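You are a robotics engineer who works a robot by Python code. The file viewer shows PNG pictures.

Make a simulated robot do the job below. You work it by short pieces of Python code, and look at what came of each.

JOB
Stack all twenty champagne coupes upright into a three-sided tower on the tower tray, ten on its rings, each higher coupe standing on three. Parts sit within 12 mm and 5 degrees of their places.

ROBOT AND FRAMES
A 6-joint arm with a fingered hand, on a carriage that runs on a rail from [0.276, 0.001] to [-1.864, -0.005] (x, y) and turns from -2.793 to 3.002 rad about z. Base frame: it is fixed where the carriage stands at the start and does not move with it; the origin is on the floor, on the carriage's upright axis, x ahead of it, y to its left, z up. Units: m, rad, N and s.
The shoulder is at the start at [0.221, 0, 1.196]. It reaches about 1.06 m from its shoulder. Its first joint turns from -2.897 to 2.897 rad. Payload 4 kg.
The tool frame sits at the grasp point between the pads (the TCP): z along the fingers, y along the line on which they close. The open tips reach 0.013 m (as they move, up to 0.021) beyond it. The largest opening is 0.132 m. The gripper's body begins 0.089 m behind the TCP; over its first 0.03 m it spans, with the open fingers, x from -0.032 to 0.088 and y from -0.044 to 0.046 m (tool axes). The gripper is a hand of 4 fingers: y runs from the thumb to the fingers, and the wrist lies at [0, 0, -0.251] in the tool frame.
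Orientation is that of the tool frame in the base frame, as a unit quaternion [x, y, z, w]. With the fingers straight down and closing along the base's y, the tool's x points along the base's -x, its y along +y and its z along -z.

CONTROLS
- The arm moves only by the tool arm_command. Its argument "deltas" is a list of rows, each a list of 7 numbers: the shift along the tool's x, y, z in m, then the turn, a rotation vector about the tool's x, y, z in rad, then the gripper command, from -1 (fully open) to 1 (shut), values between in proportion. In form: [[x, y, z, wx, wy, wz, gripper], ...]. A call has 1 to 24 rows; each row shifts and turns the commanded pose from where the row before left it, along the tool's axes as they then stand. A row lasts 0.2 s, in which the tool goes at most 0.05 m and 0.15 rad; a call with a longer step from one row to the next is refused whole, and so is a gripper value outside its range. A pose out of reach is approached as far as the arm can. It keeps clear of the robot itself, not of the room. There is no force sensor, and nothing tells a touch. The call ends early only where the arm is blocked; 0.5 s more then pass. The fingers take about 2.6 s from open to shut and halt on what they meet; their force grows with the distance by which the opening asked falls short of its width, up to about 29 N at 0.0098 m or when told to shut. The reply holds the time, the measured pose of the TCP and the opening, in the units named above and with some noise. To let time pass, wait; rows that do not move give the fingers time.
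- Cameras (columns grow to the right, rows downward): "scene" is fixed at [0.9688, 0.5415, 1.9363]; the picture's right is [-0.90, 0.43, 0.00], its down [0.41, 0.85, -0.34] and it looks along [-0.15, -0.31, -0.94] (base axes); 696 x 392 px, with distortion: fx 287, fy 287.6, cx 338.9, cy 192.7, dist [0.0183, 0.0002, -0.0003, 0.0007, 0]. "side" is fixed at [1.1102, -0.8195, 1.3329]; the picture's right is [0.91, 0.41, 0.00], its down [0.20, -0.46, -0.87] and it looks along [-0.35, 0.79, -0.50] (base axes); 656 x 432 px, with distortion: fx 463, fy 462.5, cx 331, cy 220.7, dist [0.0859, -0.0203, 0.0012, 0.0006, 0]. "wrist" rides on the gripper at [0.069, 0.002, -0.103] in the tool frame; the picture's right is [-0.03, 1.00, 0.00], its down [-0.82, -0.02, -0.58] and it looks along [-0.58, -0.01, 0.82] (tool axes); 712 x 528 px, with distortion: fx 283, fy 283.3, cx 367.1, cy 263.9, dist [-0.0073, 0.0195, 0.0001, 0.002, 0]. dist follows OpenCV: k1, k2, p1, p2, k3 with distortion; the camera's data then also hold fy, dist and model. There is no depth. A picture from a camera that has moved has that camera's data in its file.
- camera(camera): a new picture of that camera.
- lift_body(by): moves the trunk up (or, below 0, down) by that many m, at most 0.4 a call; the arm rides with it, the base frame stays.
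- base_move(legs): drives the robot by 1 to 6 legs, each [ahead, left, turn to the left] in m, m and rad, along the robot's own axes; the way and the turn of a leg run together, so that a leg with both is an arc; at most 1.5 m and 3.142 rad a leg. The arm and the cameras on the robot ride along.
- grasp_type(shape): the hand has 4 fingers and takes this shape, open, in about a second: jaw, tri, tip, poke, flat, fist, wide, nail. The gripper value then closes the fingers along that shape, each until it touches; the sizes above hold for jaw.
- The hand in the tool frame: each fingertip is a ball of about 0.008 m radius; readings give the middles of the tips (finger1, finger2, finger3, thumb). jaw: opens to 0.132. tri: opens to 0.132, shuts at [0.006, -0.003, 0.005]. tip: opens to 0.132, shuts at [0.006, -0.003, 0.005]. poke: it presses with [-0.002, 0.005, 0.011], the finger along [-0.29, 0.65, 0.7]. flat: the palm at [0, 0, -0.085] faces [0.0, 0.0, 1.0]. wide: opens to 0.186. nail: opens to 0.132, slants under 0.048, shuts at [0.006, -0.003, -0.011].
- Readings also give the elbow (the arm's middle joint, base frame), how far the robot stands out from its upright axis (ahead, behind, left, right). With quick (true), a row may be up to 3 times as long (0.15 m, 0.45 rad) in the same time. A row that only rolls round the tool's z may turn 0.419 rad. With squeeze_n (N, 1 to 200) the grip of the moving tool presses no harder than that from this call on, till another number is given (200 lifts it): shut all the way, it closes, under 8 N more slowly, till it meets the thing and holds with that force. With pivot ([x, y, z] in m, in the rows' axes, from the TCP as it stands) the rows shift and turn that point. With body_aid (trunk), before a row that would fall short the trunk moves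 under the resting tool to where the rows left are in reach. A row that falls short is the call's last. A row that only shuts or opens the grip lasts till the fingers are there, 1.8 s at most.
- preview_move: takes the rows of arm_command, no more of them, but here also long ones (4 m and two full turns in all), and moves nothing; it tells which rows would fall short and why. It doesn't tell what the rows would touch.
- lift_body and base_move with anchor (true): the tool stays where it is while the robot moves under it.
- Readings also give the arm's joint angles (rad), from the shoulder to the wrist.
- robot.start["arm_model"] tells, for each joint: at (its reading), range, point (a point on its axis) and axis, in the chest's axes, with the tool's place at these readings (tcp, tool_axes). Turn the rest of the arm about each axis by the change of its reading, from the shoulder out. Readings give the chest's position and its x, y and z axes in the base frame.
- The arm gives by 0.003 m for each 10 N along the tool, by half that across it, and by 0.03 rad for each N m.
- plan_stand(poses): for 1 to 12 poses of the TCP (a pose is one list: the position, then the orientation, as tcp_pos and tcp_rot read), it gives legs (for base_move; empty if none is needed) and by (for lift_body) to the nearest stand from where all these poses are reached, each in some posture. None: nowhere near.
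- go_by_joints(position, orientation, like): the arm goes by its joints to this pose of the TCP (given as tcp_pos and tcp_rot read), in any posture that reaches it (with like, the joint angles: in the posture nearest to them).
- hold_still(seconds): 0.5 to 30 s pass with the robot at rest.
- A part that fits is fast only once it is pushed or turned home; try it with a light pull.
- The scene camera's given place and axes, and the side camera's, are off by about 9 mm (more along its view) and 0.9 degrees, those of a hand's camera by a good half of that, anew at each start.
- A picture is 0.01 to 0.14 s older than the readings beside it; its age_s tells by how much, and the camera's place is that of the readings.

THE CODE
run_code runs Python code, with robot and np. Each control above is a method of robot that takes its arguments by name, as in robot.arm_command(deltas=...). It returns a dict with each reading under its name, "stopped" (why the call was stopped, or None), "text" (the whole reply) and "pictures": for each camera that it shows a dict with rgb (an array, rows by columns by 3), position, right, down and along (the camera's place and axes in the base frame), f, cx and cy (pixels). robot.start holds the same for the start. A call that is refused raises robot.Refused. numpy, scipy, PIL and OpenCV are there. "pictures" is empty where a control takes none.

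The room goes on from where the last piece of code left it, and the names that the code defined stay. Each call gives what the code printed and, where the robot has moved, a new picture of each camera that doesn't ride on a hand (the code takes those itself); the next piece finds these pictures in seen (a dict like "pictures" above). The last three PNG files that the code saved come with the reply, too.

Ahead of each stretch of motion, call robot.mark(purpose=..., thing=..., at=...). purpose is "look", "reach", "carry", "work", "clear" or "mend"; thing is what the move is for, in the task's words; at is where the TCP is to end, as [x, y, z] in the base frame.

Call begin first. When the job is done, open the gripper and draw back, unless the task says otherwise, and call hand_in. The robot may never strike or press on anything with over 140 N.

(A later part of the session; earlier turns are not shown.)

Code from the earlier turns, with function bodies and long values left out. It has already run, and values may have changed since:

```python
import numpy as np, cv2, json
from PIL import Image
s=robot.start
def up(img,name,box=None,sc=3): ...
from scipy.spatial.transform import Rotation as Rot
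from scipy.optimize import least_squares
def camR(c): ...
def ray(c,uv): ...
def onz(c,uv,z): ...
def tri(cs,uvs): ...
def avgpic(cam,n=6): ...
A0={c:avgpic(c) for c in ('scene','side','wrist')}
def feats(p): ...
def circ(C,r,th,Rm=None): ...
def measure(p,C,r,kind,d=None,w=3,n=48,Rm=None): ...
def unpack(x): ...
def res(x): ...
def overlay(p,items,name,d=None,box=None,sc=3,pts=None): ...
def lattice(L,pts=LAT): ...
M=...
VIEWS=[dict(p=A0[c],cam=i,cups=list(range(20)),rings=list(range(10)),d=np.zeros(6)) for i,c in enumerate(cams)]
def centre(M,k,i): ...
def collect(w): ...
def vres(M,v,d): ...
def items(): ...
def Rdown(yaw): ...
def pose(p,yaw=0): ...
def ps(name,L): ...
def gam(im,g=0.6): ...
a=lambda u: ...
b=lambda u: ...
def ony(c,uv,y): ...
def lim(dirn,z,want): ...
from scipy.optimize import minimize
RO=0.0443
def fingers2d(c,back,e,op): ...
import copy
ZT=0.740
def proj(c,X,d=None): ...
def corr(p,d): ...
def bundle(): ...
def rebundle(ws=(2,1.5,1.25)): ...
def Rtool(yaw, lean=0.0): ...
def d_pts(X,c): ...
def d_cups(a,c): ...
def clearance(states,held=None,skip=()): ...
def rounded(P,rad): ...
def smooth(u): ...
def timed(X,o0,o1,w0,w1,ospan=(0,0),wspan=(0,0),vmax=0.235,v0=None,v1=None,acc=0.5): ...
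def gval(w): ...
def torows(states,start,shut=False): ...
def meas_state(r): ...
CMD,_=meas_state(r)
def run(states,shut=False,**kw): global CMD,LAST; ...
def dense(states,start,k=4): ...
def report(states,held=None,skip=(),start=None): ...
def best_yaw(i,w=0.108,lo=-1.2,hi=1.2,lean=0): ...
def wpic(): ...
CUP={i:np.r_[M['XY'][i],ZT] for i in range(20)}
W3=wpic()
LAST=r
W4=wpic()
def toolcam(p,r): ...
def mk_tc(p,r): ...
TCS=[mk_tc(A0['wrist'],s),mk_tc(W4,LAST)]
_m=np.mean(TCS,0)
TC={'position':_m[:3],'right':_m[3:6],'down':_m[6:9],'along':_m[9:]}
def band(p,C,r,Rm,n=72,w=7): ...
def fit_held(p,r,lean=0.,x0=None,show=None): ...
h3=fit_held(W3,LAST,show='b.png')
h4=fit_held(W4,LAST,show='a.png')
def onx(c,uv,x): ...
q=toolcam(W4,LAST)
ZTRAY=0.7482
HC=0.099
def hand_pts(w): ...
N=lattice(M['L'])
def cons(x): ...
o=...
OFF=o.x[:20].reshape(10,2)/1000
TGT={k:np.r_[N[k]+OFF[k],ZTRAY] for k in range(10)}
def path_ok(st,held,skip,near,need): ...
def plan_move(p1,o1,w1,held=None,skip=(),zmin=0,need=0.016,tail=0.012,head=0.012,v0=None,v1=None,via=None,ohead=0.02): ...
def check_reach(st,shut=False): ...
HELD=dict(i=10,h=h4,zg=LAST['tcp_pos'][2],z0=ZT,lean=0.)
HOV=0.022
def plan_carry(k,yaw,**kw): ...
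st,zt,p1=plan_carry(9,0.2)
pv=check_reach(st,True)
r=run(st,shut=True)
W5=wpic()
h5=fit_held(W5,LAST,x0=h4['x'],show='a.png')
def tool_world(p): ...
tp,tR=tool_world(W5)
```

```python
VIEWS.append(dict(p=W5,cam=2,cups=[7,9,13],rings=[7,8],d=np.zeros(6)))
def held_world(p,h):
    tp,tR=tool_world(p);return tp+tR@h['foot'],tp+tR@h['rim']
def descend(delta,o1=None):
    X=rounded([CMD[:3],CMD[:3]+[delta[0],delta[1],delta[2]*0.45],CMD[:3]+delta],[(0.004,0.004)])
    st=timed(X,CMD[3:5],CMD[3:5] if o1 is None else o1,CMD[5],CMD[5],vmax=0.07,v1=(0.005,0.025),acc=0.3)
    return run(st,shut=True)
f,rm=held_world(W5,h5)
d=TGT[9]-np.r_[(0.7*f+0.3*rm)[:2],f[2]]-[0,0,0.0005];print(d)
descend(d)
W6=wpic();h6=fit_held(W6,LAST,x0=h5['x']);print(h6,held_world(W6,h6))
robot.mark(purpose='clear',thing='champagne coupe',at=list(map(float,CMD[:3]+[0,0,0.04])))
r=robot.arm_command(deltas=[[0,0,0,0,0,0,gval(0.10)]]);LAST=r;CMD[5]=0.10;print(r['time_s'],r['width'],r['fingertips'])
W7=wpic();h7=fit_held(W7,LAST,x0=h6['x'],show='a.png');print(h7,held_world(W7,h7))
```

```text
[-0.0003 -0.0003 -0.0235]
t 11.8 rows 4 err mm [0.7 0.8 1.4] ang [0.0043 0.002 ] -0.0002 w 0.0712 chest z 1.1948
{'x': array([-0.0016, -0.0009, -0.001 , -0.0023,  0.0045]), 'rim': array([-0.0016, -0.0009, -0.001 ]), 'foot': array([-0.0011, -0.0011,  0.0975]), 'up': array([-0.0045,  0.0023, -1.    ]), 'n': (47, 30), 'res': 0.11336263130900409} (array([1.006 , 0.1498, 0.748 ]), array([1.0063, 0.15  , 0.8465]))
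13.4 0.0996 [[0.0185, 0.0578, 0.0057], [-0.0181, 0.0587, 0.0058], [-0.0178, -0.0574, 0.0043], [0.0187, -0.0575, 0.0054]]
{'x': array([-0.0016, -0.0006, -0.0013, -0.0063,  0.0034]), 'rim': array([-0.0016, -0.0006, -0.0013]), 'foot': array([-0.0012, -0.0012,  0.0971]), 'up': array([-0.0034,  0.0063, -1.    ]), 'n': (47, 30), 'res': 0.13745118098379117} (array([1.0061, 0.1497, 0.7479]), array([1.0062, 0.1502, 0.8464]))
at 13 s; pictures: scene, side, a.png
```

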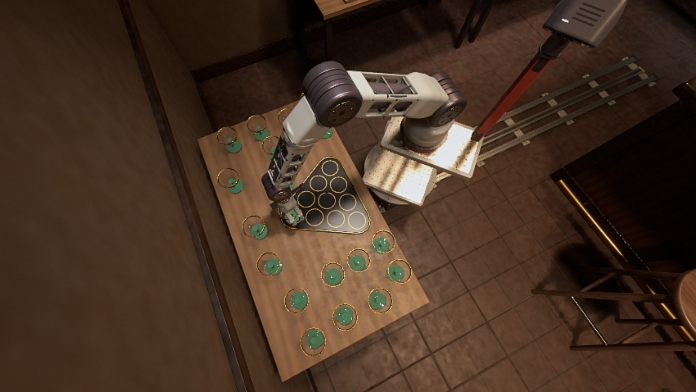

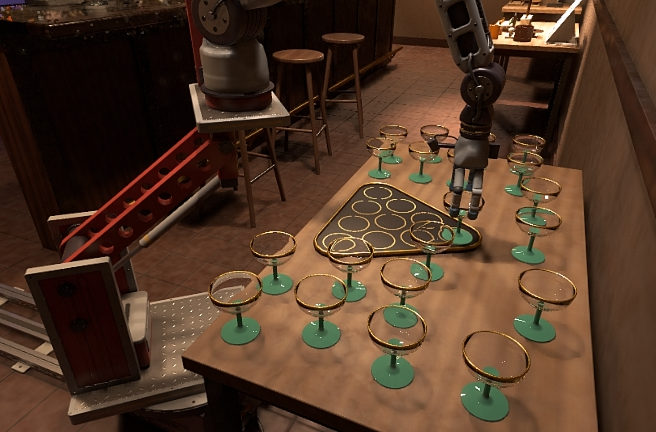

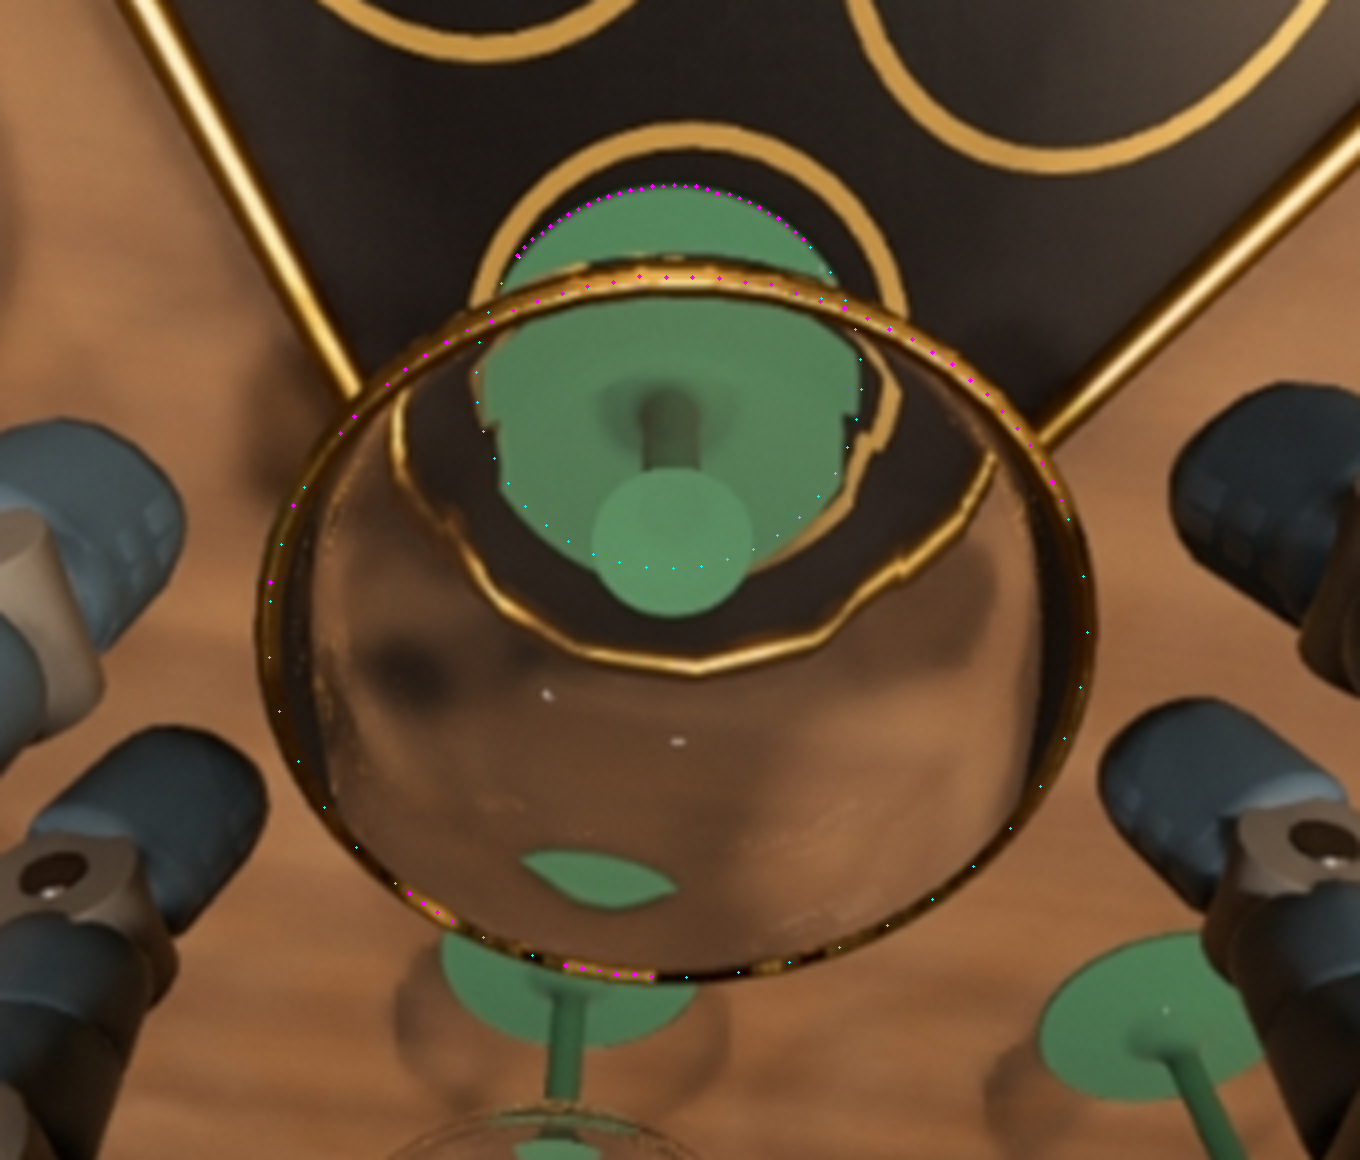

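```python
f,rm=held_world(W7,h7);CUP[10]=np.r_[(0.5*f+0.5*rm)[:2],ZTRAY];SLOT={9:10};HELD=None
PICS=[]
WOPEN=0.10
def grasp_pose(i,yaw,lean):
    R=Rtool(yaw,lean);c=CUP[i]
    depth=0.0078+0.007*abs(lean)
    return c+[0,0,HC-depth]-R@[0,0,0.005]
def choose_yaw(i,pref,lean=0.,span=1.3,need=0.014):
    az=np.arctan2(CUP[i][1]-0.145,CUP[i][0]-0.439);best=None
    for y in pref+np.arange(-span,span+.01,0.05):
        if y>az+1.3: continue
        cl=clearance([np.r_[grasp_pose(i,y,lean),y,lean,WOPEN]],skip=[i])[0][0][0]
        sc=abs(y-pref)+150*max(0,need-cl)
        if best is None or sc<best[0]: best=(sc,y,cl)
    return best[1],best[2]
def need_reach(st,shut=False):
    pv=check_reach(st,shut)
    if 'every row is in reach' not in pv['text']: print(pv['text']);raise RuntimeError('reach')
def plan_reach(i,yaw,lean=0.,**kw):
    p1=grasp_pose(i,yaw,lean)
    st,zt=plan_move(p1,(yaw,lean),WOPEN,zmin=max(CMD[2],p1[2])+0.05,head=0.018,tail=0.024,ohead=0.025,v0=(0.012,0.09),v1=(0.018,0.08),**kw)
    return st,zt,p1
def pick(i,yaw,lean=0.,**kw):
    global HELD,LAST
    st,zt,p1=plan_reach(i,yaw,lean,**kw);need_reach(st)
    print('pick',i,'yaw %.2f zt %.3f'%(yaw,zt),'clear',report(st))
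    robot.mark(purpose='reach',thing='champagne coupe',at=list(map(float,p1)))
    run(st)
    p=wpic();TCS.append(mk_tc(p,LAST));R=Rtool(yaw,lean);x0=np.r_[R.T@(CUP[i]+[0,0,M['z'][1]-ZT]-p1),0,0]
    h=fit_held(p,LAST,lean,x0);f,rm=held_world(p,h);PICS.append(('pre',i,p,copy.deepcopy(CUP)))
    print('  before grip: off mm',((h['rim']-x0[:3])*1e3).round(1),'world',((f-CUP[i])*1e3).round(1),h['n'],round(h['res'],2))
    if np.linalg.norm(h['rim']-x0[:3])>0.0045 or h['n'][0]<15: fit_held(p,LAST,lean,x0,show='a.png');raise RuntimeError('not centred')
    grip(i,lean,h,f)
def grip(i,lean,h,f):
    global HELD,LAST
    LAST=robot.arm_command(deltas=[[0,0,0,0,0,0,1]],squeeze_n=8);CMD[5]=LAST['width']
    p=wpic();h2=fit_held(p,LAST,lean,h['x'],show='a.png')
    print('  gripped w',LAST['width'],'x',(h2['x']*1e3).round(1),h2['n'],round(h2['res'],2))
    HELD=dict(i=i,h=h2,lean=lean,dz=f[2]-CUP[i][2])
    if not 0.064<LAST['width']<0.08 or np.abs(h2['x'][3:]).max()>0.04: raise RuntimeError('odd grip')
def carry(k,yaw,**kw):
    st,zt,p1=plan_carry(k,yaw,**kw);need_reach(st,True)
    print('carry to',k,'zt %.3f'%zt,'clear',report(st,(HELD['i'],HELD['h']['foot'])))
    robot.mark(purpose='carry',thing='champagne coupe',at=list(map(float,p1-[0,0,HOV])))
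    run(st,shut=True);return look_hover(k)
def look_hover(k):
    p=wpic();TCS.append(mk_tc(p,LAST));h=fit_held(p,LAST,HELD['lean'],HELD['h']['x']);f,rm=held_world(p,h)
    PICS.append(('hover',HELD['i'],p,copy.deepcopy(CUP)))
    print('  hover: slip',((h['x']-HELD['h']['x'])*1e3).round(1),'foot-tgt',((f-TGT[k])*1e3).round(1),'rim-foot',((rm-f)[:2]*1e3).round(1),h['n'],round(h['res'],2))
    show(p,'b.png',HELD['i'])
    if np.abs((h['x']-HELD['h']['x'])[:3]).max()>0.003 or np.linalg.norm((rm-f)[:2])>0.003 or np.linalg.norm((f-TGT[k])[:2])>0.004: raise RuntimeError('check hover')
    HELD['h']=h;HELD['f']=f;HELD['rm']=rm
def show(p,name,skip=None,sc=1.5):
    its=[]
    for j,c in CUP.items():
        if j!=skip and np.linalg.norm(c[:2]-p['position'][:2])<0.3: its+=[(c+[0,0,M['z'][1]-ZT],M['r'][1])]
    overlay(p,its+[(centre(M,2,i),M['r'][2]) for i in range(10) if i not in SLOT],name,M['D'][2],None,sc)
def setdown(k,wrel=WOPEN,press=0.0007):
    global HELD,LAST
    f,rm=HELD['f'],HELD['rm'];i=HELD['i']
    d=TGT[k]-np.r_[(0.6*f+0.4*rm)[:2],f[2]]-[0,0,press]
    descend(d)
    p=wpic();h=fit_held(p,LAST,HELD['lean'],HELD['h']['x']);f,rm=held_world(p,h)
    print('  down: foot-tgt',((f-TGT[k])*1e3).round(1),'slip',((h['x']-HELD['h']['x'])*1e3).round(1))
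    if f[2]-TGT[k][2]>0.002 or np.linalg.norm((rm-f)[:2])>0.0035: show(p,'c.png',i);raise RuntimeError('not seated')
    release(k,h,wrel)
def release(k,h,wrel=WOPEN):
    global HELD,LAST
    i=HELD['i']
    robot.mark(purpose='clear',thing='champagne coupe',at=list(map(float,CMD[:3])))
    LAST=robot.arm_command(deltas=[[0,0,0,0,0,0,gval(wrel)]]);CMD[5]=wrel
    p=wpic();h2=fit_held(p,LAST,HELD['lean'],h['x']);f,rm=held_world(p,h2)
    CUP[i]=np.r_[(0.5*f+0.5*rm)[:2],TGT[k][2]];SLOT[k]=i;HELD=None;PICS.append(('rel',i,p,copy.deepcopy(CUP)))
    print('  released w',LAST['width'],'moved',((h2['x']-h['x'])*1e3).round(1),'foot-tgt',((f-TGT[k])*1e3).round(1),'rim-foot',((rm-f)[:2]*1e3).round(1),'t',LAST['time_s'])
    show(p,'c.png')
y,cl=choose_yaw(7,0.4);print(y,cl)
pick(7,y);carry(7,0.45);setdown(7)
```

```text
0.40000000000000113 0.040359562998317985
pick 7 yaw 0.40 zt 0.895 clear ((0.007139959020393221, 10), (9, None))
t 15.3 rows 8 err mm [0.8 1.  1.1] ang [ 0.0026 -0.0004] -0.002 w 0.0997 chest z 1.1947
  before grip: off mm [ 0.1 -0.9  0.3] world [-0.2 -0.9  0.6] (61, 25) 0.17
  gripped w 0.074 x [ 0.5 -1.  -1.9  0.5  0.2] (55, 24) 0.17
carry to 7 zt 0.887 clear ((0.03371384306765593, 10), (0.007378850580718637, 10))
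t 18.8 rows 6 err mm [-1.  -0.3 -0.5] ang [ 0.0016 -0.0039] 0.0009 w 0.0732 chest z 1.1947
  hover: slip [ 0.1 -0.  -0.1 -0.6 -1.7] foot-tgt [-1.4 -1.4 22.7] rim-foot [-0.2  0.1] (63, 24) 0.18
t 20.0 rows 4 err mm [-0.2 -0.5  1.4] ang [ 0.0016 -0.0039] 0.0009 w 0.0729 chest z 1.1947
  down: foot-tgt [0.9 0.9 0.5] slip [-0.   0.1 -0.1 -1.8  2.6]
  released w 0.0975 moved [-0.   0.2 -0.9 -3.8  0.5] foot-tgt [0.5 0.  0.7] rim-foot [0.  0.8] t 21.6
at 22 s; pictures: scene, side, a.png, b.png, c.png
```

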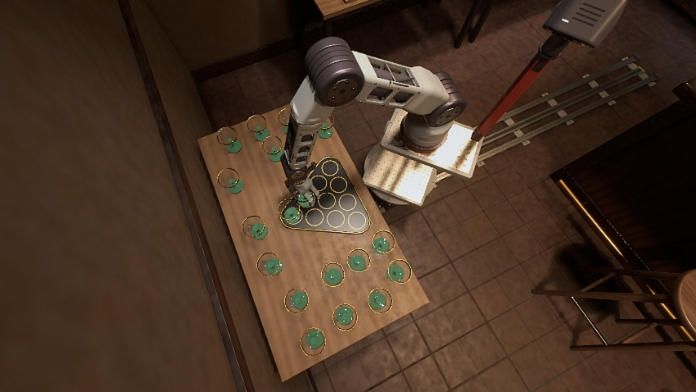

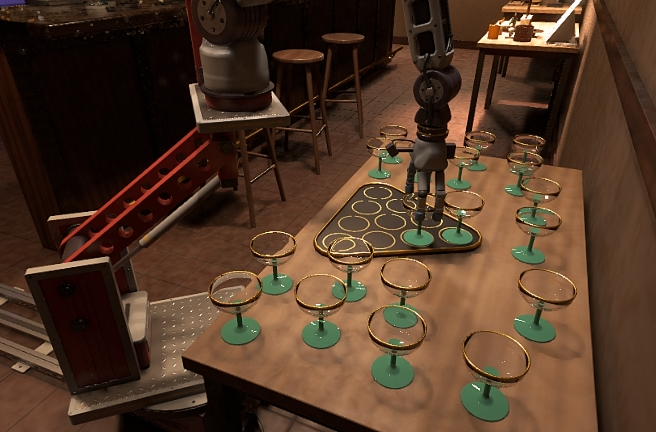

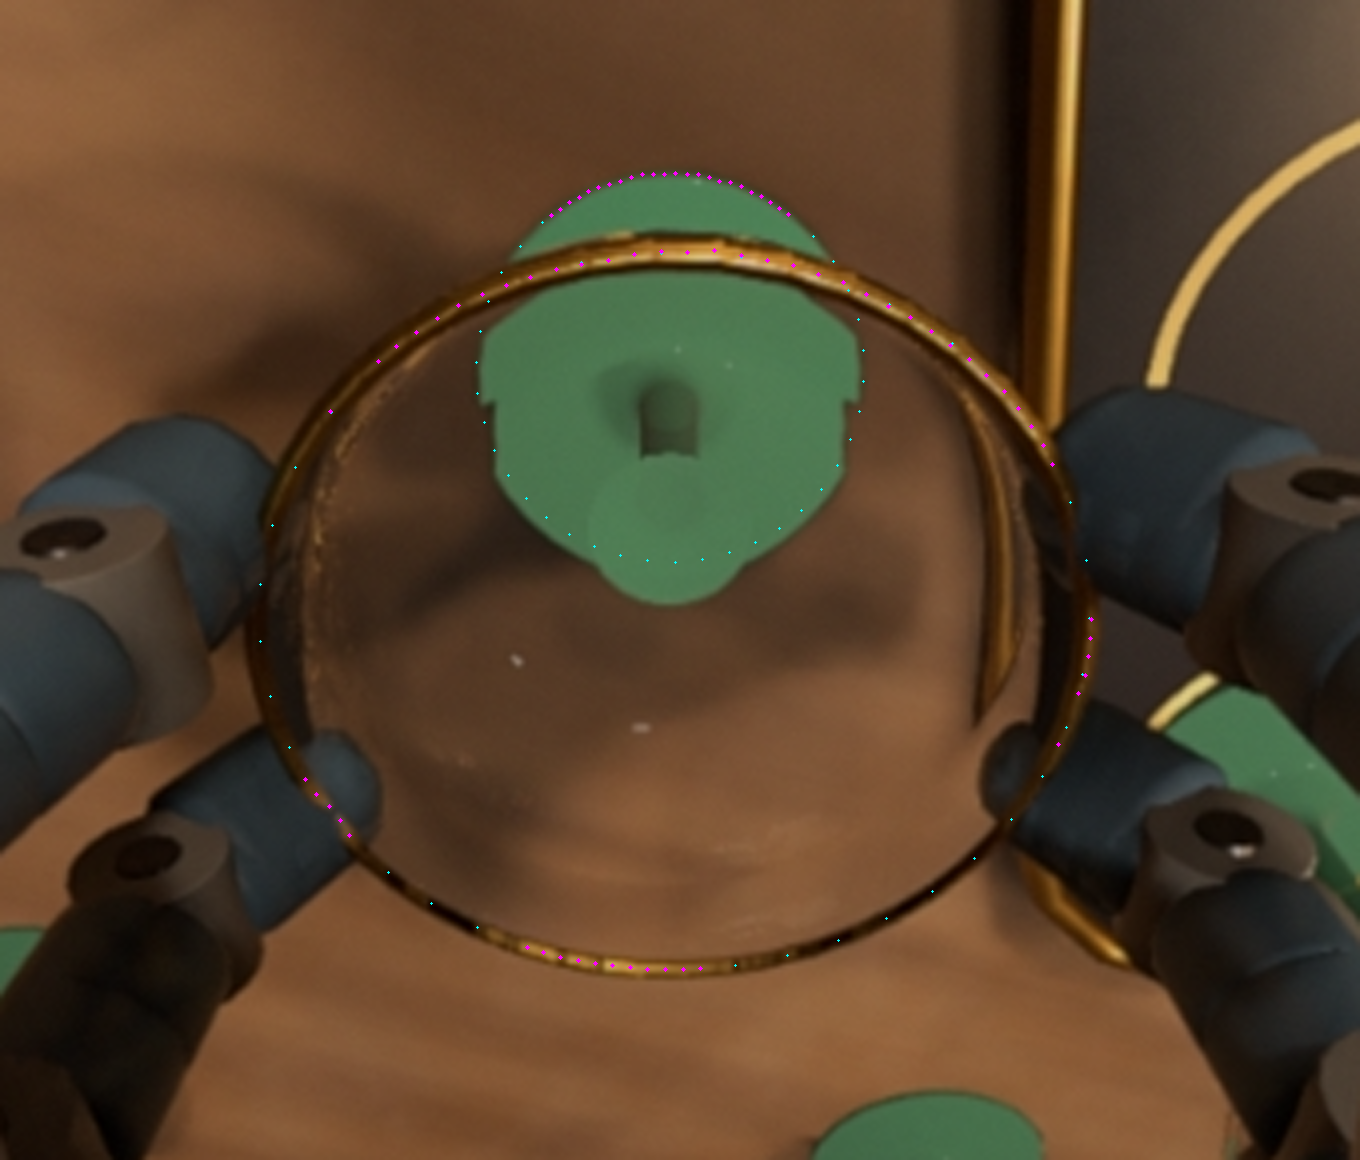

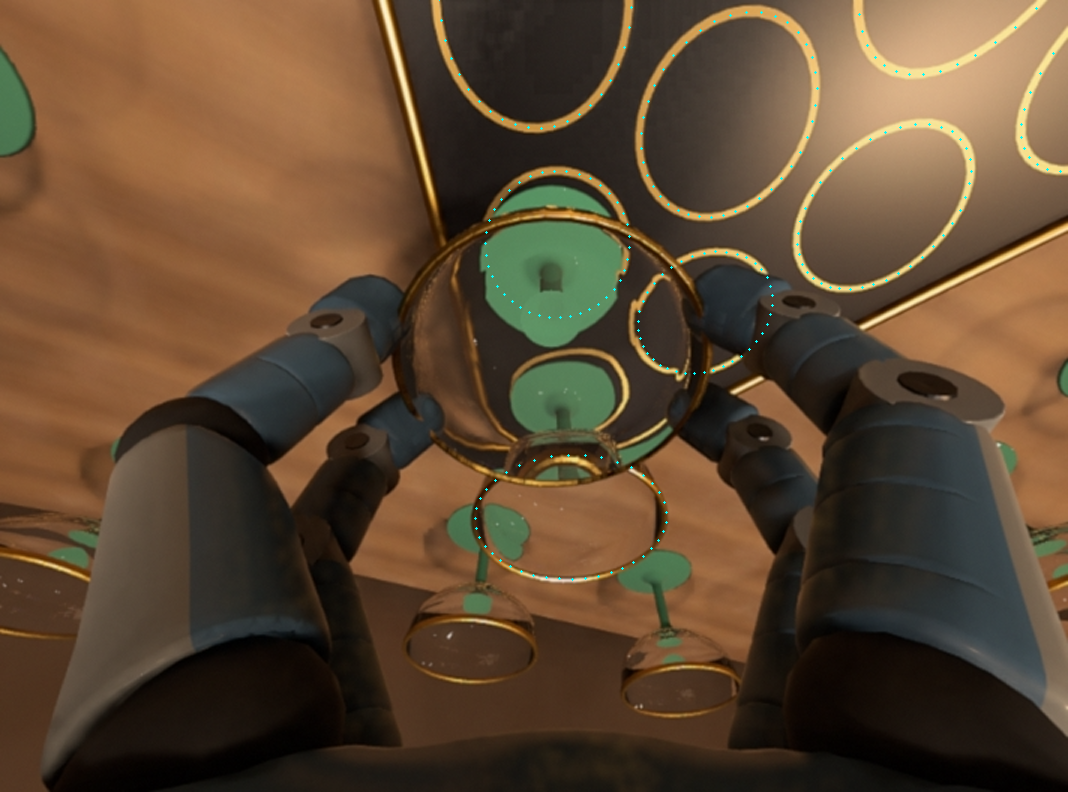

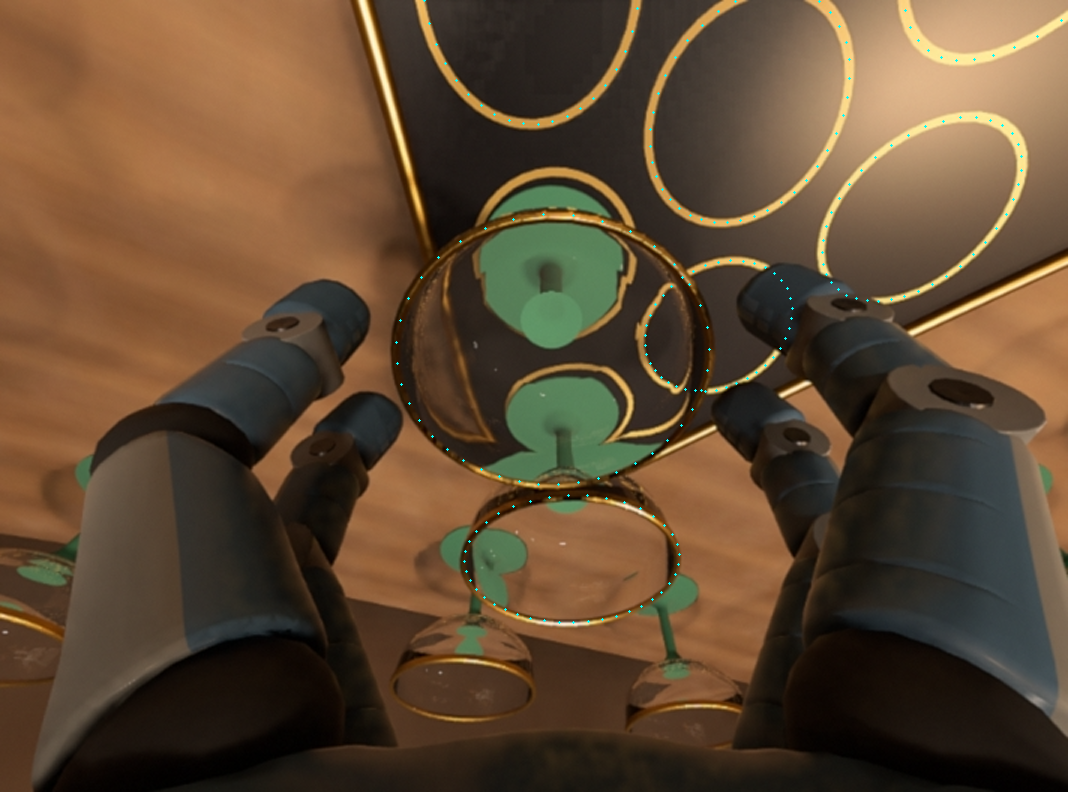

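```python
def localize(p,skip=None,hold=None):
    """refine the picture's pose on rings, rims and feet that are known; returns a copy with the refined (uncalibrated) pose"""
    feats(p);d=np.zeros(6);D2=M['D'][2];objs=[]
    objs+=[(centre(M,2,i),M['r'][2],'ring') for i in range(10) if i not in SLOT]
    for j,c in CUP.items():
        if j==skip or np.linalg.norm(c[:2]-p['position'][:2])>0.33: continue
        objs.append((c+[0,0,M['z'][1]-ZT],M['r'][1],'gold'))
        if c[2]<0.745: objs.append((c+[0,0,M['z'][0]-ZT],M['r'][0],'green'))
    for w in (3,1.75):
        Xs=[];U=[];Nn=[]
        for Cc,rr,kind in objs:
            m=measure(p,Cc,rr,kind,D2+d,w=w,n=48)
            if m is None: continue
            k=((m[1][:,0]-367)/118)**2+((m[1][:,1]-232)/102)**2>1
            Xs.append(circ(Cc,rr,m[0])[k]);U.append(m[1][k]);Nn.append(m[2][k])
        if not Xs: return p,d,0
        Xs,U,Nn=map(np.concatenate,(Xs,U,Nn))
        def f(d):
            e=np.sum((proj(p,Xs,D2+d)-U)*Nn,1)
            return np.r_[np.sign(e)*np.sqrt(np.log1p((e/0.5)**2))*0.4,d/([.0006]*3+[.0018]*3)]
        d=least_squares(f,d,x_scale=0.001).x
    return corr(p,d),d,len(Xs)
_hw=held_world
def held_world(p,h):
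    q,d,n=localize(p,skip=CUR);return _hw(q,h)
for kind,i,p,cups in PICS:
    sv=CUP;CUP=cups;q,d,n=localize(p,skip=i);CUP=sv;print(kind,i,(d*1e3).round(1),n)
print(np.mean(TCS,0),np.std(TCS,0))
SHOTS=[]
def show(p,name,skip=None,sc=1.0):
    its=[(c+[0,0,M['z'][1]-ZT],M['r'][1]) for j,c in CUP.items() if j!=skip and np.linalg.norm(c[:2]-p['position'][:2])<0.3]
    overlay(p,its,'/tmp/_s.png',M['D'][2],(110,60,630,480),1);SHOTS.append(np.array(Image.open('/tmp/_s.png')))
def sheet():
    if SHOTS:
        S=SHOTS[-6:]
        if len(S)>3: S=S+[np.zeros_like(S[0])]*(len(S)%2);im=np.vstack([np.hstack(S[k:k+2]) for k in range(0,len(S),2)])
        else: im=np.hstack(S)
        Image.fromarray(im).save('sheet.png');SHOTS.clear()
def grip(i,lean,h,f):
    global HELD,LAST
    LAST=robot.arm_command(deltas=[[0,0,0,0,0,0,1]],squeeze_n=8);CMD[5]=LAST['width']
    p=wpic();h2=fit_held(p,LAST,lean,h['x'])
    print('  gripped w',LAST['width'],'x',(h2['x']*1e3).round(1),h2['n'],round(h2['res'],2))
    HELD=dict(i=i,h=h2,lean=lean,dz=f[2]-CUP[i][2])
    if not 0.064<LAST['width']<0.08 or np.abs(h2['x'][3:]).max()>0.03: show(p,'');raise RuntimeError('odd grip')
def do(i,k,ypick,yplace,lean=0.,span=1.3,wrel=WOPEN,stop=False):
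    global CUR
    CUR=i;y,cl=choose_yaw(i,ypick,lean,span)
    pick(i,y,lean);carry(k,yplace)
    if not stop: setdown(k,wrel)
try: do(8,8,-0.35,-1.03,lean=0.11,span=0.3)
finally: sheet()
```

```text
pre 7 [ 0.7  0.1  0.5 -0.7  1.2  0.7] 127
hover 7 [ 0.7 -0.2  0.5 -0.   0.6  1.1] 177
rel 7 [ 0.5 -0.3  0.5 -0.3  0.5  0.3] 137
[ 0.0692  0.0024 -0.1037 -0.026   0.9997 -0.0008 -0.8159 -0.0216 -0.5777 -0.5775 -0.0144  0.8162] [0.0007 0.0003 0.0006 0.0012 0.     0.0013 0.001  0.0009 0.0014 0.0014 0.0015 0.001 ]
pick 8 yaw -0.35 zt 0.893 clear ((0.0058638406252389304, 7), (9, None))
t 24.4 rows 12 err mm [-0.1 -1.3 -0.2] ang [0.0057 0.0002] -0.0032 w 0.0975 chest z 1.1947
  before grip: off mm [0. 1. 1.] world [ 0.1  0.8 -1.5] (40, 49) 0.13
  gripped w 0.0731 x [-0.9 -0.6 -2.1  0.8  2.1] (47, 49) 0.14
carry to 8 zt 0.991 clear ((0.014377120523187556, 7), (0.007293700684536921, 10))
t 30.0 rows 16 err mm [ 0.2  1.5 -0.2] ang [ 0.0013 -0.0005] -0.0025 w 0.0709 chest z 1.1948
  hover: slip [ 0.1 -0.3 -2.   2.  -8.2] foot-tgt [-0.8  0.3 22.8] rim-foot [-0.5  0.6] (47, 48) 0.16
t 31.2 rows 4 err mm [-0.3  0.4 -0.2] ang [ 0.0013 -0.0032] -0.0018 w 0.0709 chest z 1.1947
  down: foot-tgt [ 0.2 -0.1  0.8] slip [ 0.  -0.  -0.  -0.3 -0.1]
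  released w 0.0987 moved [-0.2  0.2  0.5 -1.6  6.3] foot-tgt [-0.1  0.  -0. ] rim-foot [0.2 0. ] t 32.7
at 33 s; pictures: scene, side, _s.png, sheet.png
```

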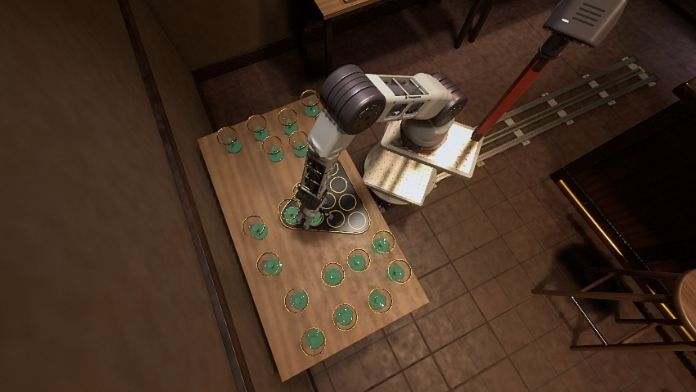

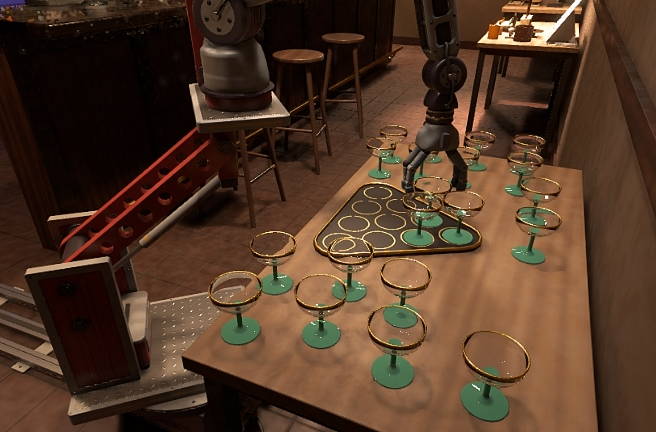

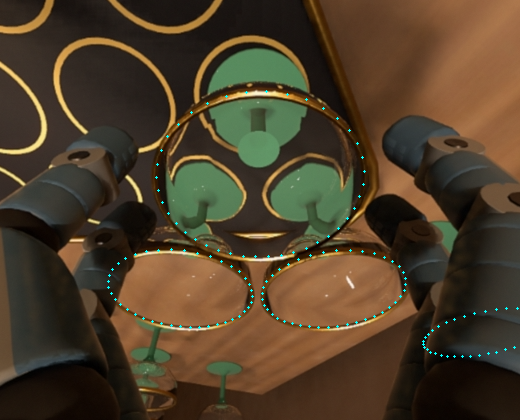

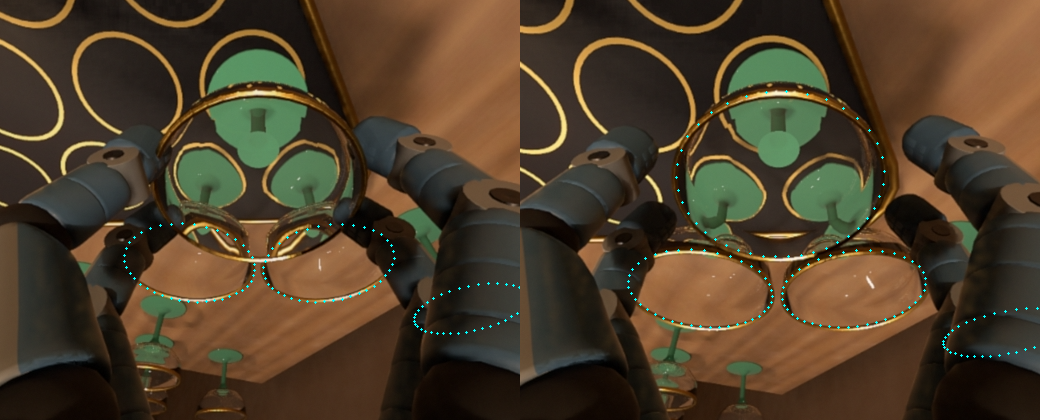

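```python
def show(p,name,skip=None,sc=1.0):
    im=p['rgb'].copy();th=np.linspace(0,2*np.pi,30,endpoint=False)
    for j,c in CUP.items():
        X=circ(c+[0,0,M['z'][1]-ZT],M['r'][1],th)
        if j==skip or np.linalg.norm(c[:2]-p['position'][:2])>0.3 or np.any((X-p['position'])@p['along']<0.03): continue
        for u in proj(p,X,M['D'][2]).round().astype(int):
            if 0<=u[0]<712 and 0<=u[1]<528: im[u[1],u[0]]=(0,255,255)
    SHOTS.append(im[60:480,110:630])
def grasp_pose(i,yaw,lean):
    R=Rtool(yaw,lean);c=CUP[i]
    return c+[0,0,HC-(0.0066+0.004*abs(lean))]-R@[0,0,0.005]
try: do(16,5,-0.1,0.0)
finally: sheet()
for lean in (0.14,0.17,0.21):
    st,zt,p1=plan_reach(19,0.62,lean);print(lean,len(st),report(st),check_reach(st)['text'][:200])
```

```text
pick 16 yaw -0.10 zt 0.893 clear ((0.005972502950274058, 8), (9, None))
t 35.6 rows 12 err mm [-0.   0.2  0.9] ang [-0.     -0.0038] -0.0042 w 0.0986 chest z 1.1948
  before grip: off mm [-1.5 -1.1  0.8] world [ 0.4 -0.3 -0.3] (42, 28) 0.15
  gripped w 0.0733 x [-1.5 -1.3 -0.7  1.7 -4.9] (43, 27) 0.14
carry to 5 zt 0.992 clear ((0.017822904946017785, 7), (0.009042313817694561, 7))
t 41.3 rows 17 err mm [-0.1  1.  -1.8] ang [-0.002 -0.004] -0.002 w 0.0718 chest z 1.1947
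  hover: slip [-0.2 -0.1 -0.5  0.4  6.4] foot-tgt [-0.3  0.9 21.7] rim-foot [0.1 0.2] (46, 30) 0.16
t 42.4 rows 4 err mm [-0.5  0.1 -0.1] ang [-0.002 -0.004] -0.004 w 0.0718 chest z 1.1947
  down: foot-tgt [-1.4 -0.7 -0.1] slip [-0.   0.   0.   3.9 -0.6]
  released w 0.099 moved [ 0.3  0.2 -2.1 -0.8 -0.2] foot-tgt [-1.6 -0.6  2.3] rim-foot [-0.  -0.2] t 44.2
0.14 16 ((0.007004264426711126, 16), (9, None)) every row is in reach
fingertips at the last pose, as now bent (base frame): [[1.063, 0.661, 0.828], [1.091, 0.683, 0.833], [1.158, 0.588, 0.834], [1.129, 0.567, 0.829]]
0.17 16 ((0.007004264426711126, 16), (9, None)) every row is in reach
fingertips at the last pose, as now bent (base frame): [[1.063, 0.661, 0.828], [1.091, 0.682, 0.834], [1.158, 0.588, 0.835], [1.129, 0.567, 0.829]]
0.21 16 ((0.007004264426711126, 16), (9, None)) every row is in reach
fingertips at the last pose, as now bent (base frame): [[1.063, 0.661, 0.827], [1.091, 0.682, 0.834], [1.158, 0.588, 0.835], [1.129, 0.567, 0.828]]
at 44 s; pictures: scene, side, sheet.png
```

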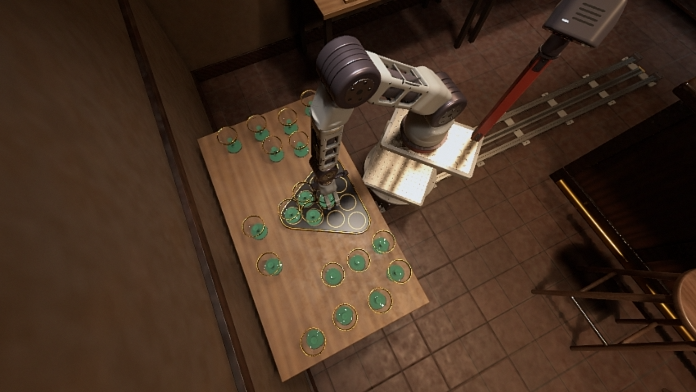

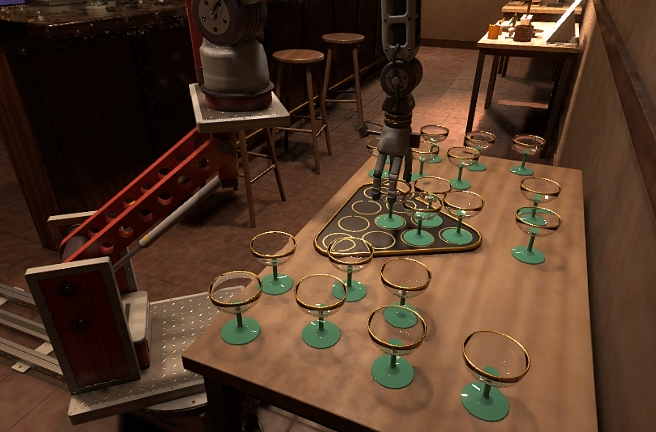

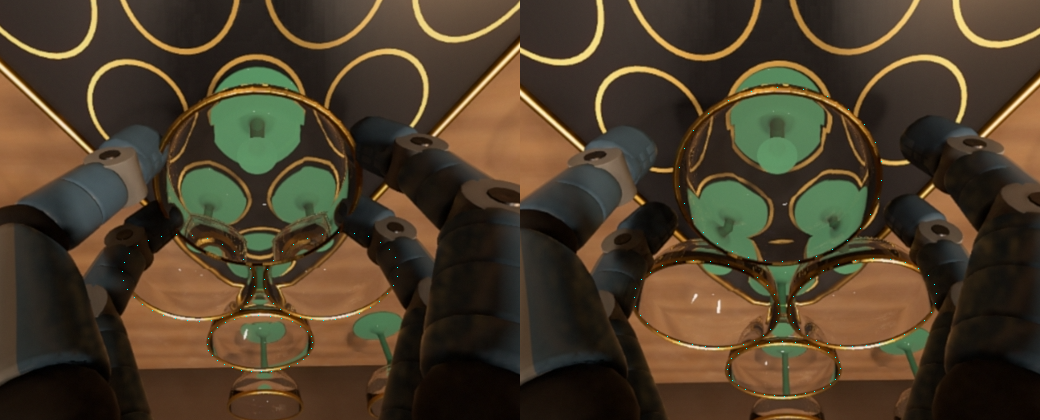

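```python
def fit_standing(pics,c,free_z=False,ws=(3,2,1.5)):
    """pics: list of calibrated pictures; upright coupe, fit x,y (and z)"""
    x=np.array(c,float)
    for w in ws:
        obs=[]
        for q in pics:
            Cr=x+[0,0,M['z'][1]-ZT];Cf=x+[0,0,M['z'][0]-ZT]
            m=measure(q,Cr,M['r'][1],'gold',None,w=w,n=96)
            if m is not None: obs.append((q,1,m))
            g=measure(q,Cf,M['r'][0],'green',None,w=w,n=96)
            if g is not None:
                k=np.ones(len(g[0]),bool)
                for cc in list(CUP.values()):
                    if np.linalg.norm(cc[:2]-x[:2])>0.25: continue
                    th=np.linspace(0,6.28,30);B=np.r_[circ(cc+[0,0,0.098],0.046,th),circ(cc+[0,0,0.075],0.039,th),circ(cc+[0,0,0.058],0.02,th)]
                    if np.any((B-q['position'])@q['along']<0.02) or np.linalg.norm(cc+[0,0,0.08]-q['position'])>np.linalg.norm(Cf-q['position']): continue
                    hull=cv2.convexHull(proj(q,B).astype(np.float32))
                    k&=np.array([cv2.pointPolygonTest(hull,(float(u[0]),float(u[1])),False)<0 for u in g[1]])
                if k.sum()>5: obs.append((q,0,tuple(a[k] for a in g)))
        if not obs: return x,0,9
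        def f(v):
            xx=np.r_[v[:2],v[2] if free_z else c[2]]
            return np.concatenate([np.sum((proj(q,circ(xx+[0,0,M['z'][kk]-ZT],M['r'][kk],m[0]))-m[1])*m[2],1) for q,kk,m in obs]+[(v-c)/0.02])
        o=least_squares(f,x,loss='cauchy',f_scale=0.5,x_scale=0.001);x=o.x
    return x,len(o.fun),float(np.median(np.abs(o.fun)))
def cal(p,skip=None): return corr(localize(p,skip)[0],M['D'][2])
p=PICS[-1][2];q=cal(p,16)
for k,i in SLOT.items():
    a=fit_standing([q],CUP[i]);b=fit_standing([corr(seen['side'],M['D'][1]),corr(seen['scene'],M['D'][0])],CUP[i],True,(2,1.5,1.25))
    print(k,i,'now',((CUP[i]-TGT[k])*1e3).round(1),'wrist',((a[0]-TGT[k])*1e3).round(1),a[1:],'fixed',((b[0]-TGT[k])*1e3).round(1),b[1:])
h=fit_held(p,LAST,0,[-0.0017,-0.0014,-0.0012,0,0],show='a.png');print(h)
```

```text
9 10 now [-1.   0.1  0. ] wrist [-0.8  0.5  0. ] (50, 0.11301852802384274) fixed [-0.9  0.4  0.2] (209, 0.19323124568371158)
7 7 now [0.5 0.4 0. ] wrist [0.4 0.9 0. ] (29, 0.23100858442837657) fixed [-0.1  1.3  0. ] (194, 0.20676502120752288)
8 8 now [-0.  0.  0.] wrist [-0.1  0.1  0. ] (40, 0.12278788232693104) fixed [-0.4  0.1  0.3] (145, 0.16155334136413368)
5 16 now [-1.6 -0.7  0. ] wrist [-1.3 -1.   0. ] (69, 0.20635402286275784) fixed [-0.9 -0.2 -0.3] (137, 0.1788506381422172)
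{'x': array([-0.0016, -0.0013, -0.0016,  0.0061,  0.0008]), 'rim': array([-0.0016, -0.0013, -0.0016]), 'foot': array([-0.0015, -0.0007,  0.0969]), 'up': array([-0.0008, -0.0061, -1.    ]), 'n': (56, 30), 'res': 0.1328737629336707}
at 44 s; pictures: a.png
```

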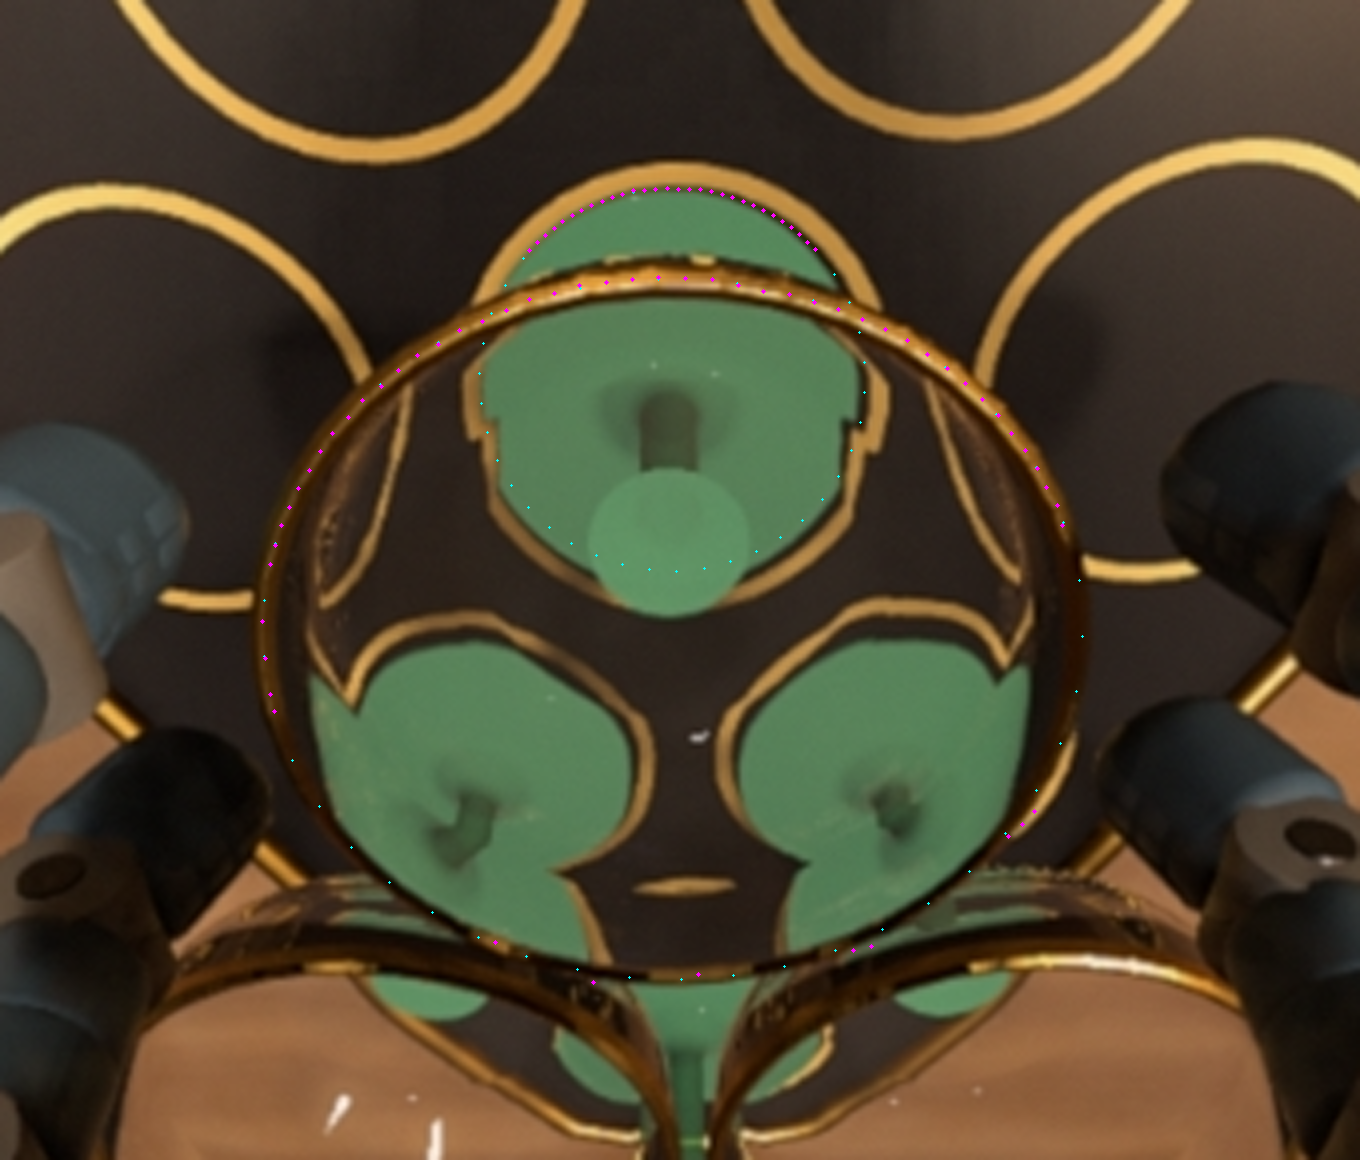

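```python
def reopt():
    global OFF
    fixed={k:CUP[i][:2]-N[k] for k,i in SLOT.items() if k<10};free=[k for k in range(10) if k not in fixed]
    def P_(x):
        O=np.zeros((10,2))
        for k,v in fixed.items(): O[k]=v
        O[free]=x[:-2].reshape(-1,2)/1000;return N+O,O
    def cons(x):
        P,O=P_(x);r=[x[-2]**2-np.sum((O[free]*1e3)**2,1)]
        r.append([(np.linalg.norm(P[i]-P[j])-2*RO)*1000-4.5 for i in range(10) for j in range(i) if np.linalg.norm(N[i]-N[j])<0.1 and (i in free or j in free)])
        if 2 in free:
            b=np.radians(x[-1]);u=np.array([np.cos(b),np.sin(b)]);v=np.array([-u[1],u[0]])
            F=[P[2]+a*u+sg*0.051*v for a in(.018,-.018) for sg in(1,-1)]
            r.append([(np.linalg.norm(f-P[j])-RO-0.0084)*1000-2.5 for f in F for j in(1,5,6)])
        return np.concatenate(r)
    o=minimize(lambda x:x[-2]+0.02*np.sum(x[:-2]**2),np.r_[OFF[free].ravel()*1e3,8,-60],constraints={'type':'ineq','fun':cons},method='SLSQP',options={'maxiter':500})
    P,OFF=P_(o.x)
    for k in free: TGT[k]=np.r_[P[k],ZTRAY]
    print('offsets',o.success,o.x[-2:].round(1),(OFF*1e3).round(1).tolist());return np.radians(o.x[-1])
def setdown(k,wrel=WOPEN,press=0.0008,gain=0.6):
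    global HELD,LAST
    f,rm=HELD['f'],HELD['rm'];i=HELD['i']
    d=TGT[k]-np.r_[(0.6*f+0.4*rm)[:2],f[2]]-[0,0,press];d[:2]*=gain
    descend(d)
    p=wpic();h=fit_held(p,LAST,HELD['lean'],HELD['h']['x']);f,rm=held_world(p,h);HELD['hd']=h;PICS.append(('down',i,p,copy.deepcopy(CUP)))
    print('  down: foot-tgt',((f-TGT[k])*1e3).round(1),'slip',((h['x']-HELD['h']['x'])*1e3).round(1))
    if f[2]-TGT[k][2]>0.002 or np.linalg.norm((rm-f)[:2])>0.0035: show(p,'c.png',i);raise RuntimeError('not seated')
    if wrel: release(k,h,wrel)
def release(k,h,wrel=WOPEN):
    global HELD,LAST
    i=HELD['i']
    robot.mark(purpose='clear',thing='champagne coupe',at=list(map(float,CMD[:3])))
    LAST=robot.arm_command(deltas=[[0,0,0,0,0,0,gval(wrel)]]);CMD[5]=wrel
    p=wpic();h2=fit_held(p,LAST,HELD['lean'],h['x']);f,rm=held_world(p,h2)
    CUP[i]=np.r_[(0.5*f+0.5*rm)[:2],TGT[k][2]];a=fit_standing([cal(p,i)],CUP[i]);CUP[i]=a[0]
    SLOT[k]=i;HELD=None;PICS.append(('rel',i,p,copy.deepcopy(CUP)))
    print('  released w',LAST['width'],'moved',((h2['x']-h['x'])*1e3).round(1),'stands',((CUP[i]-TGT[k])*1e3).round(1),a[1],round(a[2],2),'z',round((f-TGT[k])[2]*1e3,1),'rim-foot',((rm-f)[:2]*1e3).round(1),'t',LAST['time_s'])
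    show(p,'c.png')
    if np.abs(h2['x']-h['x'])[:3].max()>0.004 or np.linalg.norm((rm-f)[:2])>0.003: raise RuntimeError('moved at release')
CUP[16][:2]=TGT[5][:2]+[-0.0012,-0.0007];CUP[7][:2]=TGT[7][:2]+[0.0003,0.0009];CUP[10][:2]=TGT[9][:2]+[-0.0009,0.0004]
reopt()
try: do(19,4,0.62,1.03,lean=0.17,span=0.1)
finally: sheet()
```

```text
offsets True [  6.3 -60.2] [[-0.3, -5.4], [-2.1, -3.3], [-6.2, -1.3], [0.0, 0.6], [0.6, -2.8], [-1.2, -0.7], [4.6, 4.4], [2.6, -0.9], [4.6, 0.3], [4.3, -2.4]]
pick 19 yaw 0.62 zt 0.896 clear ((0.006911742319232686, 16), (9, None))
t 47.8 rows 16 err mm [0.1 0.5 0.9] ang [ 0.0024 -0.0002] -0.002 w 0.099 chest z 1.1947
  before grip: off mm [ 0.1 -1.1  0.3] world [ 1.   0.5 -0.7] (48, 56) 0.11
  gripped w 0.074 x [-0.7 -0.8 -0.9 -0.9 -0.3] (46, 56) 0.14
would fall short: row 17, 18, 19 (row 17: joint 6 at its end (1 is at the shoulder); short by 0.024 m and 0.035 rad; another posture of the arm reaches the last pose; with body_aid the robot looks for a place from which the rows are in reach)
fingertips at the last pose, as now bent (base frame): [[0.798, 0.067, 0.86], [0.818, 0.097, 0.866], [0.895, 0.051, 0.866], [0.874, 0.02, 0.86]]
Traceback (most recent call last):
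  File "code23", line 43, in <module>
    try: do(19,4,0.62,1.03,lean=0.17,span=0.1)
         ~~^^^^^^^^^^^^^^^^^^^^^^^^^^^^^^^^^^^
  File "code20", line 50, in do
    pick(i,y,lean);carry(k,yplace)
                   ~~~~~^^^^^^^^^^
  File "code19", line 43, in carry
    st,zt,p1=plan_carry(k,yaw,**kw);need_reach(st,True)
                                    ~~~~~~~~~~^^^^^^^^^
  File "code19", line 19, in need_reach
    if 'every row is in reach' not in pv['text']: print(pv['text']);raise RuntimeError('reach')
                                                                    ^^^^^^^^^^^^^^^^^^^^^^^^^^^
RuntimeError: reach
at 50 s; pictures: scene, side
```

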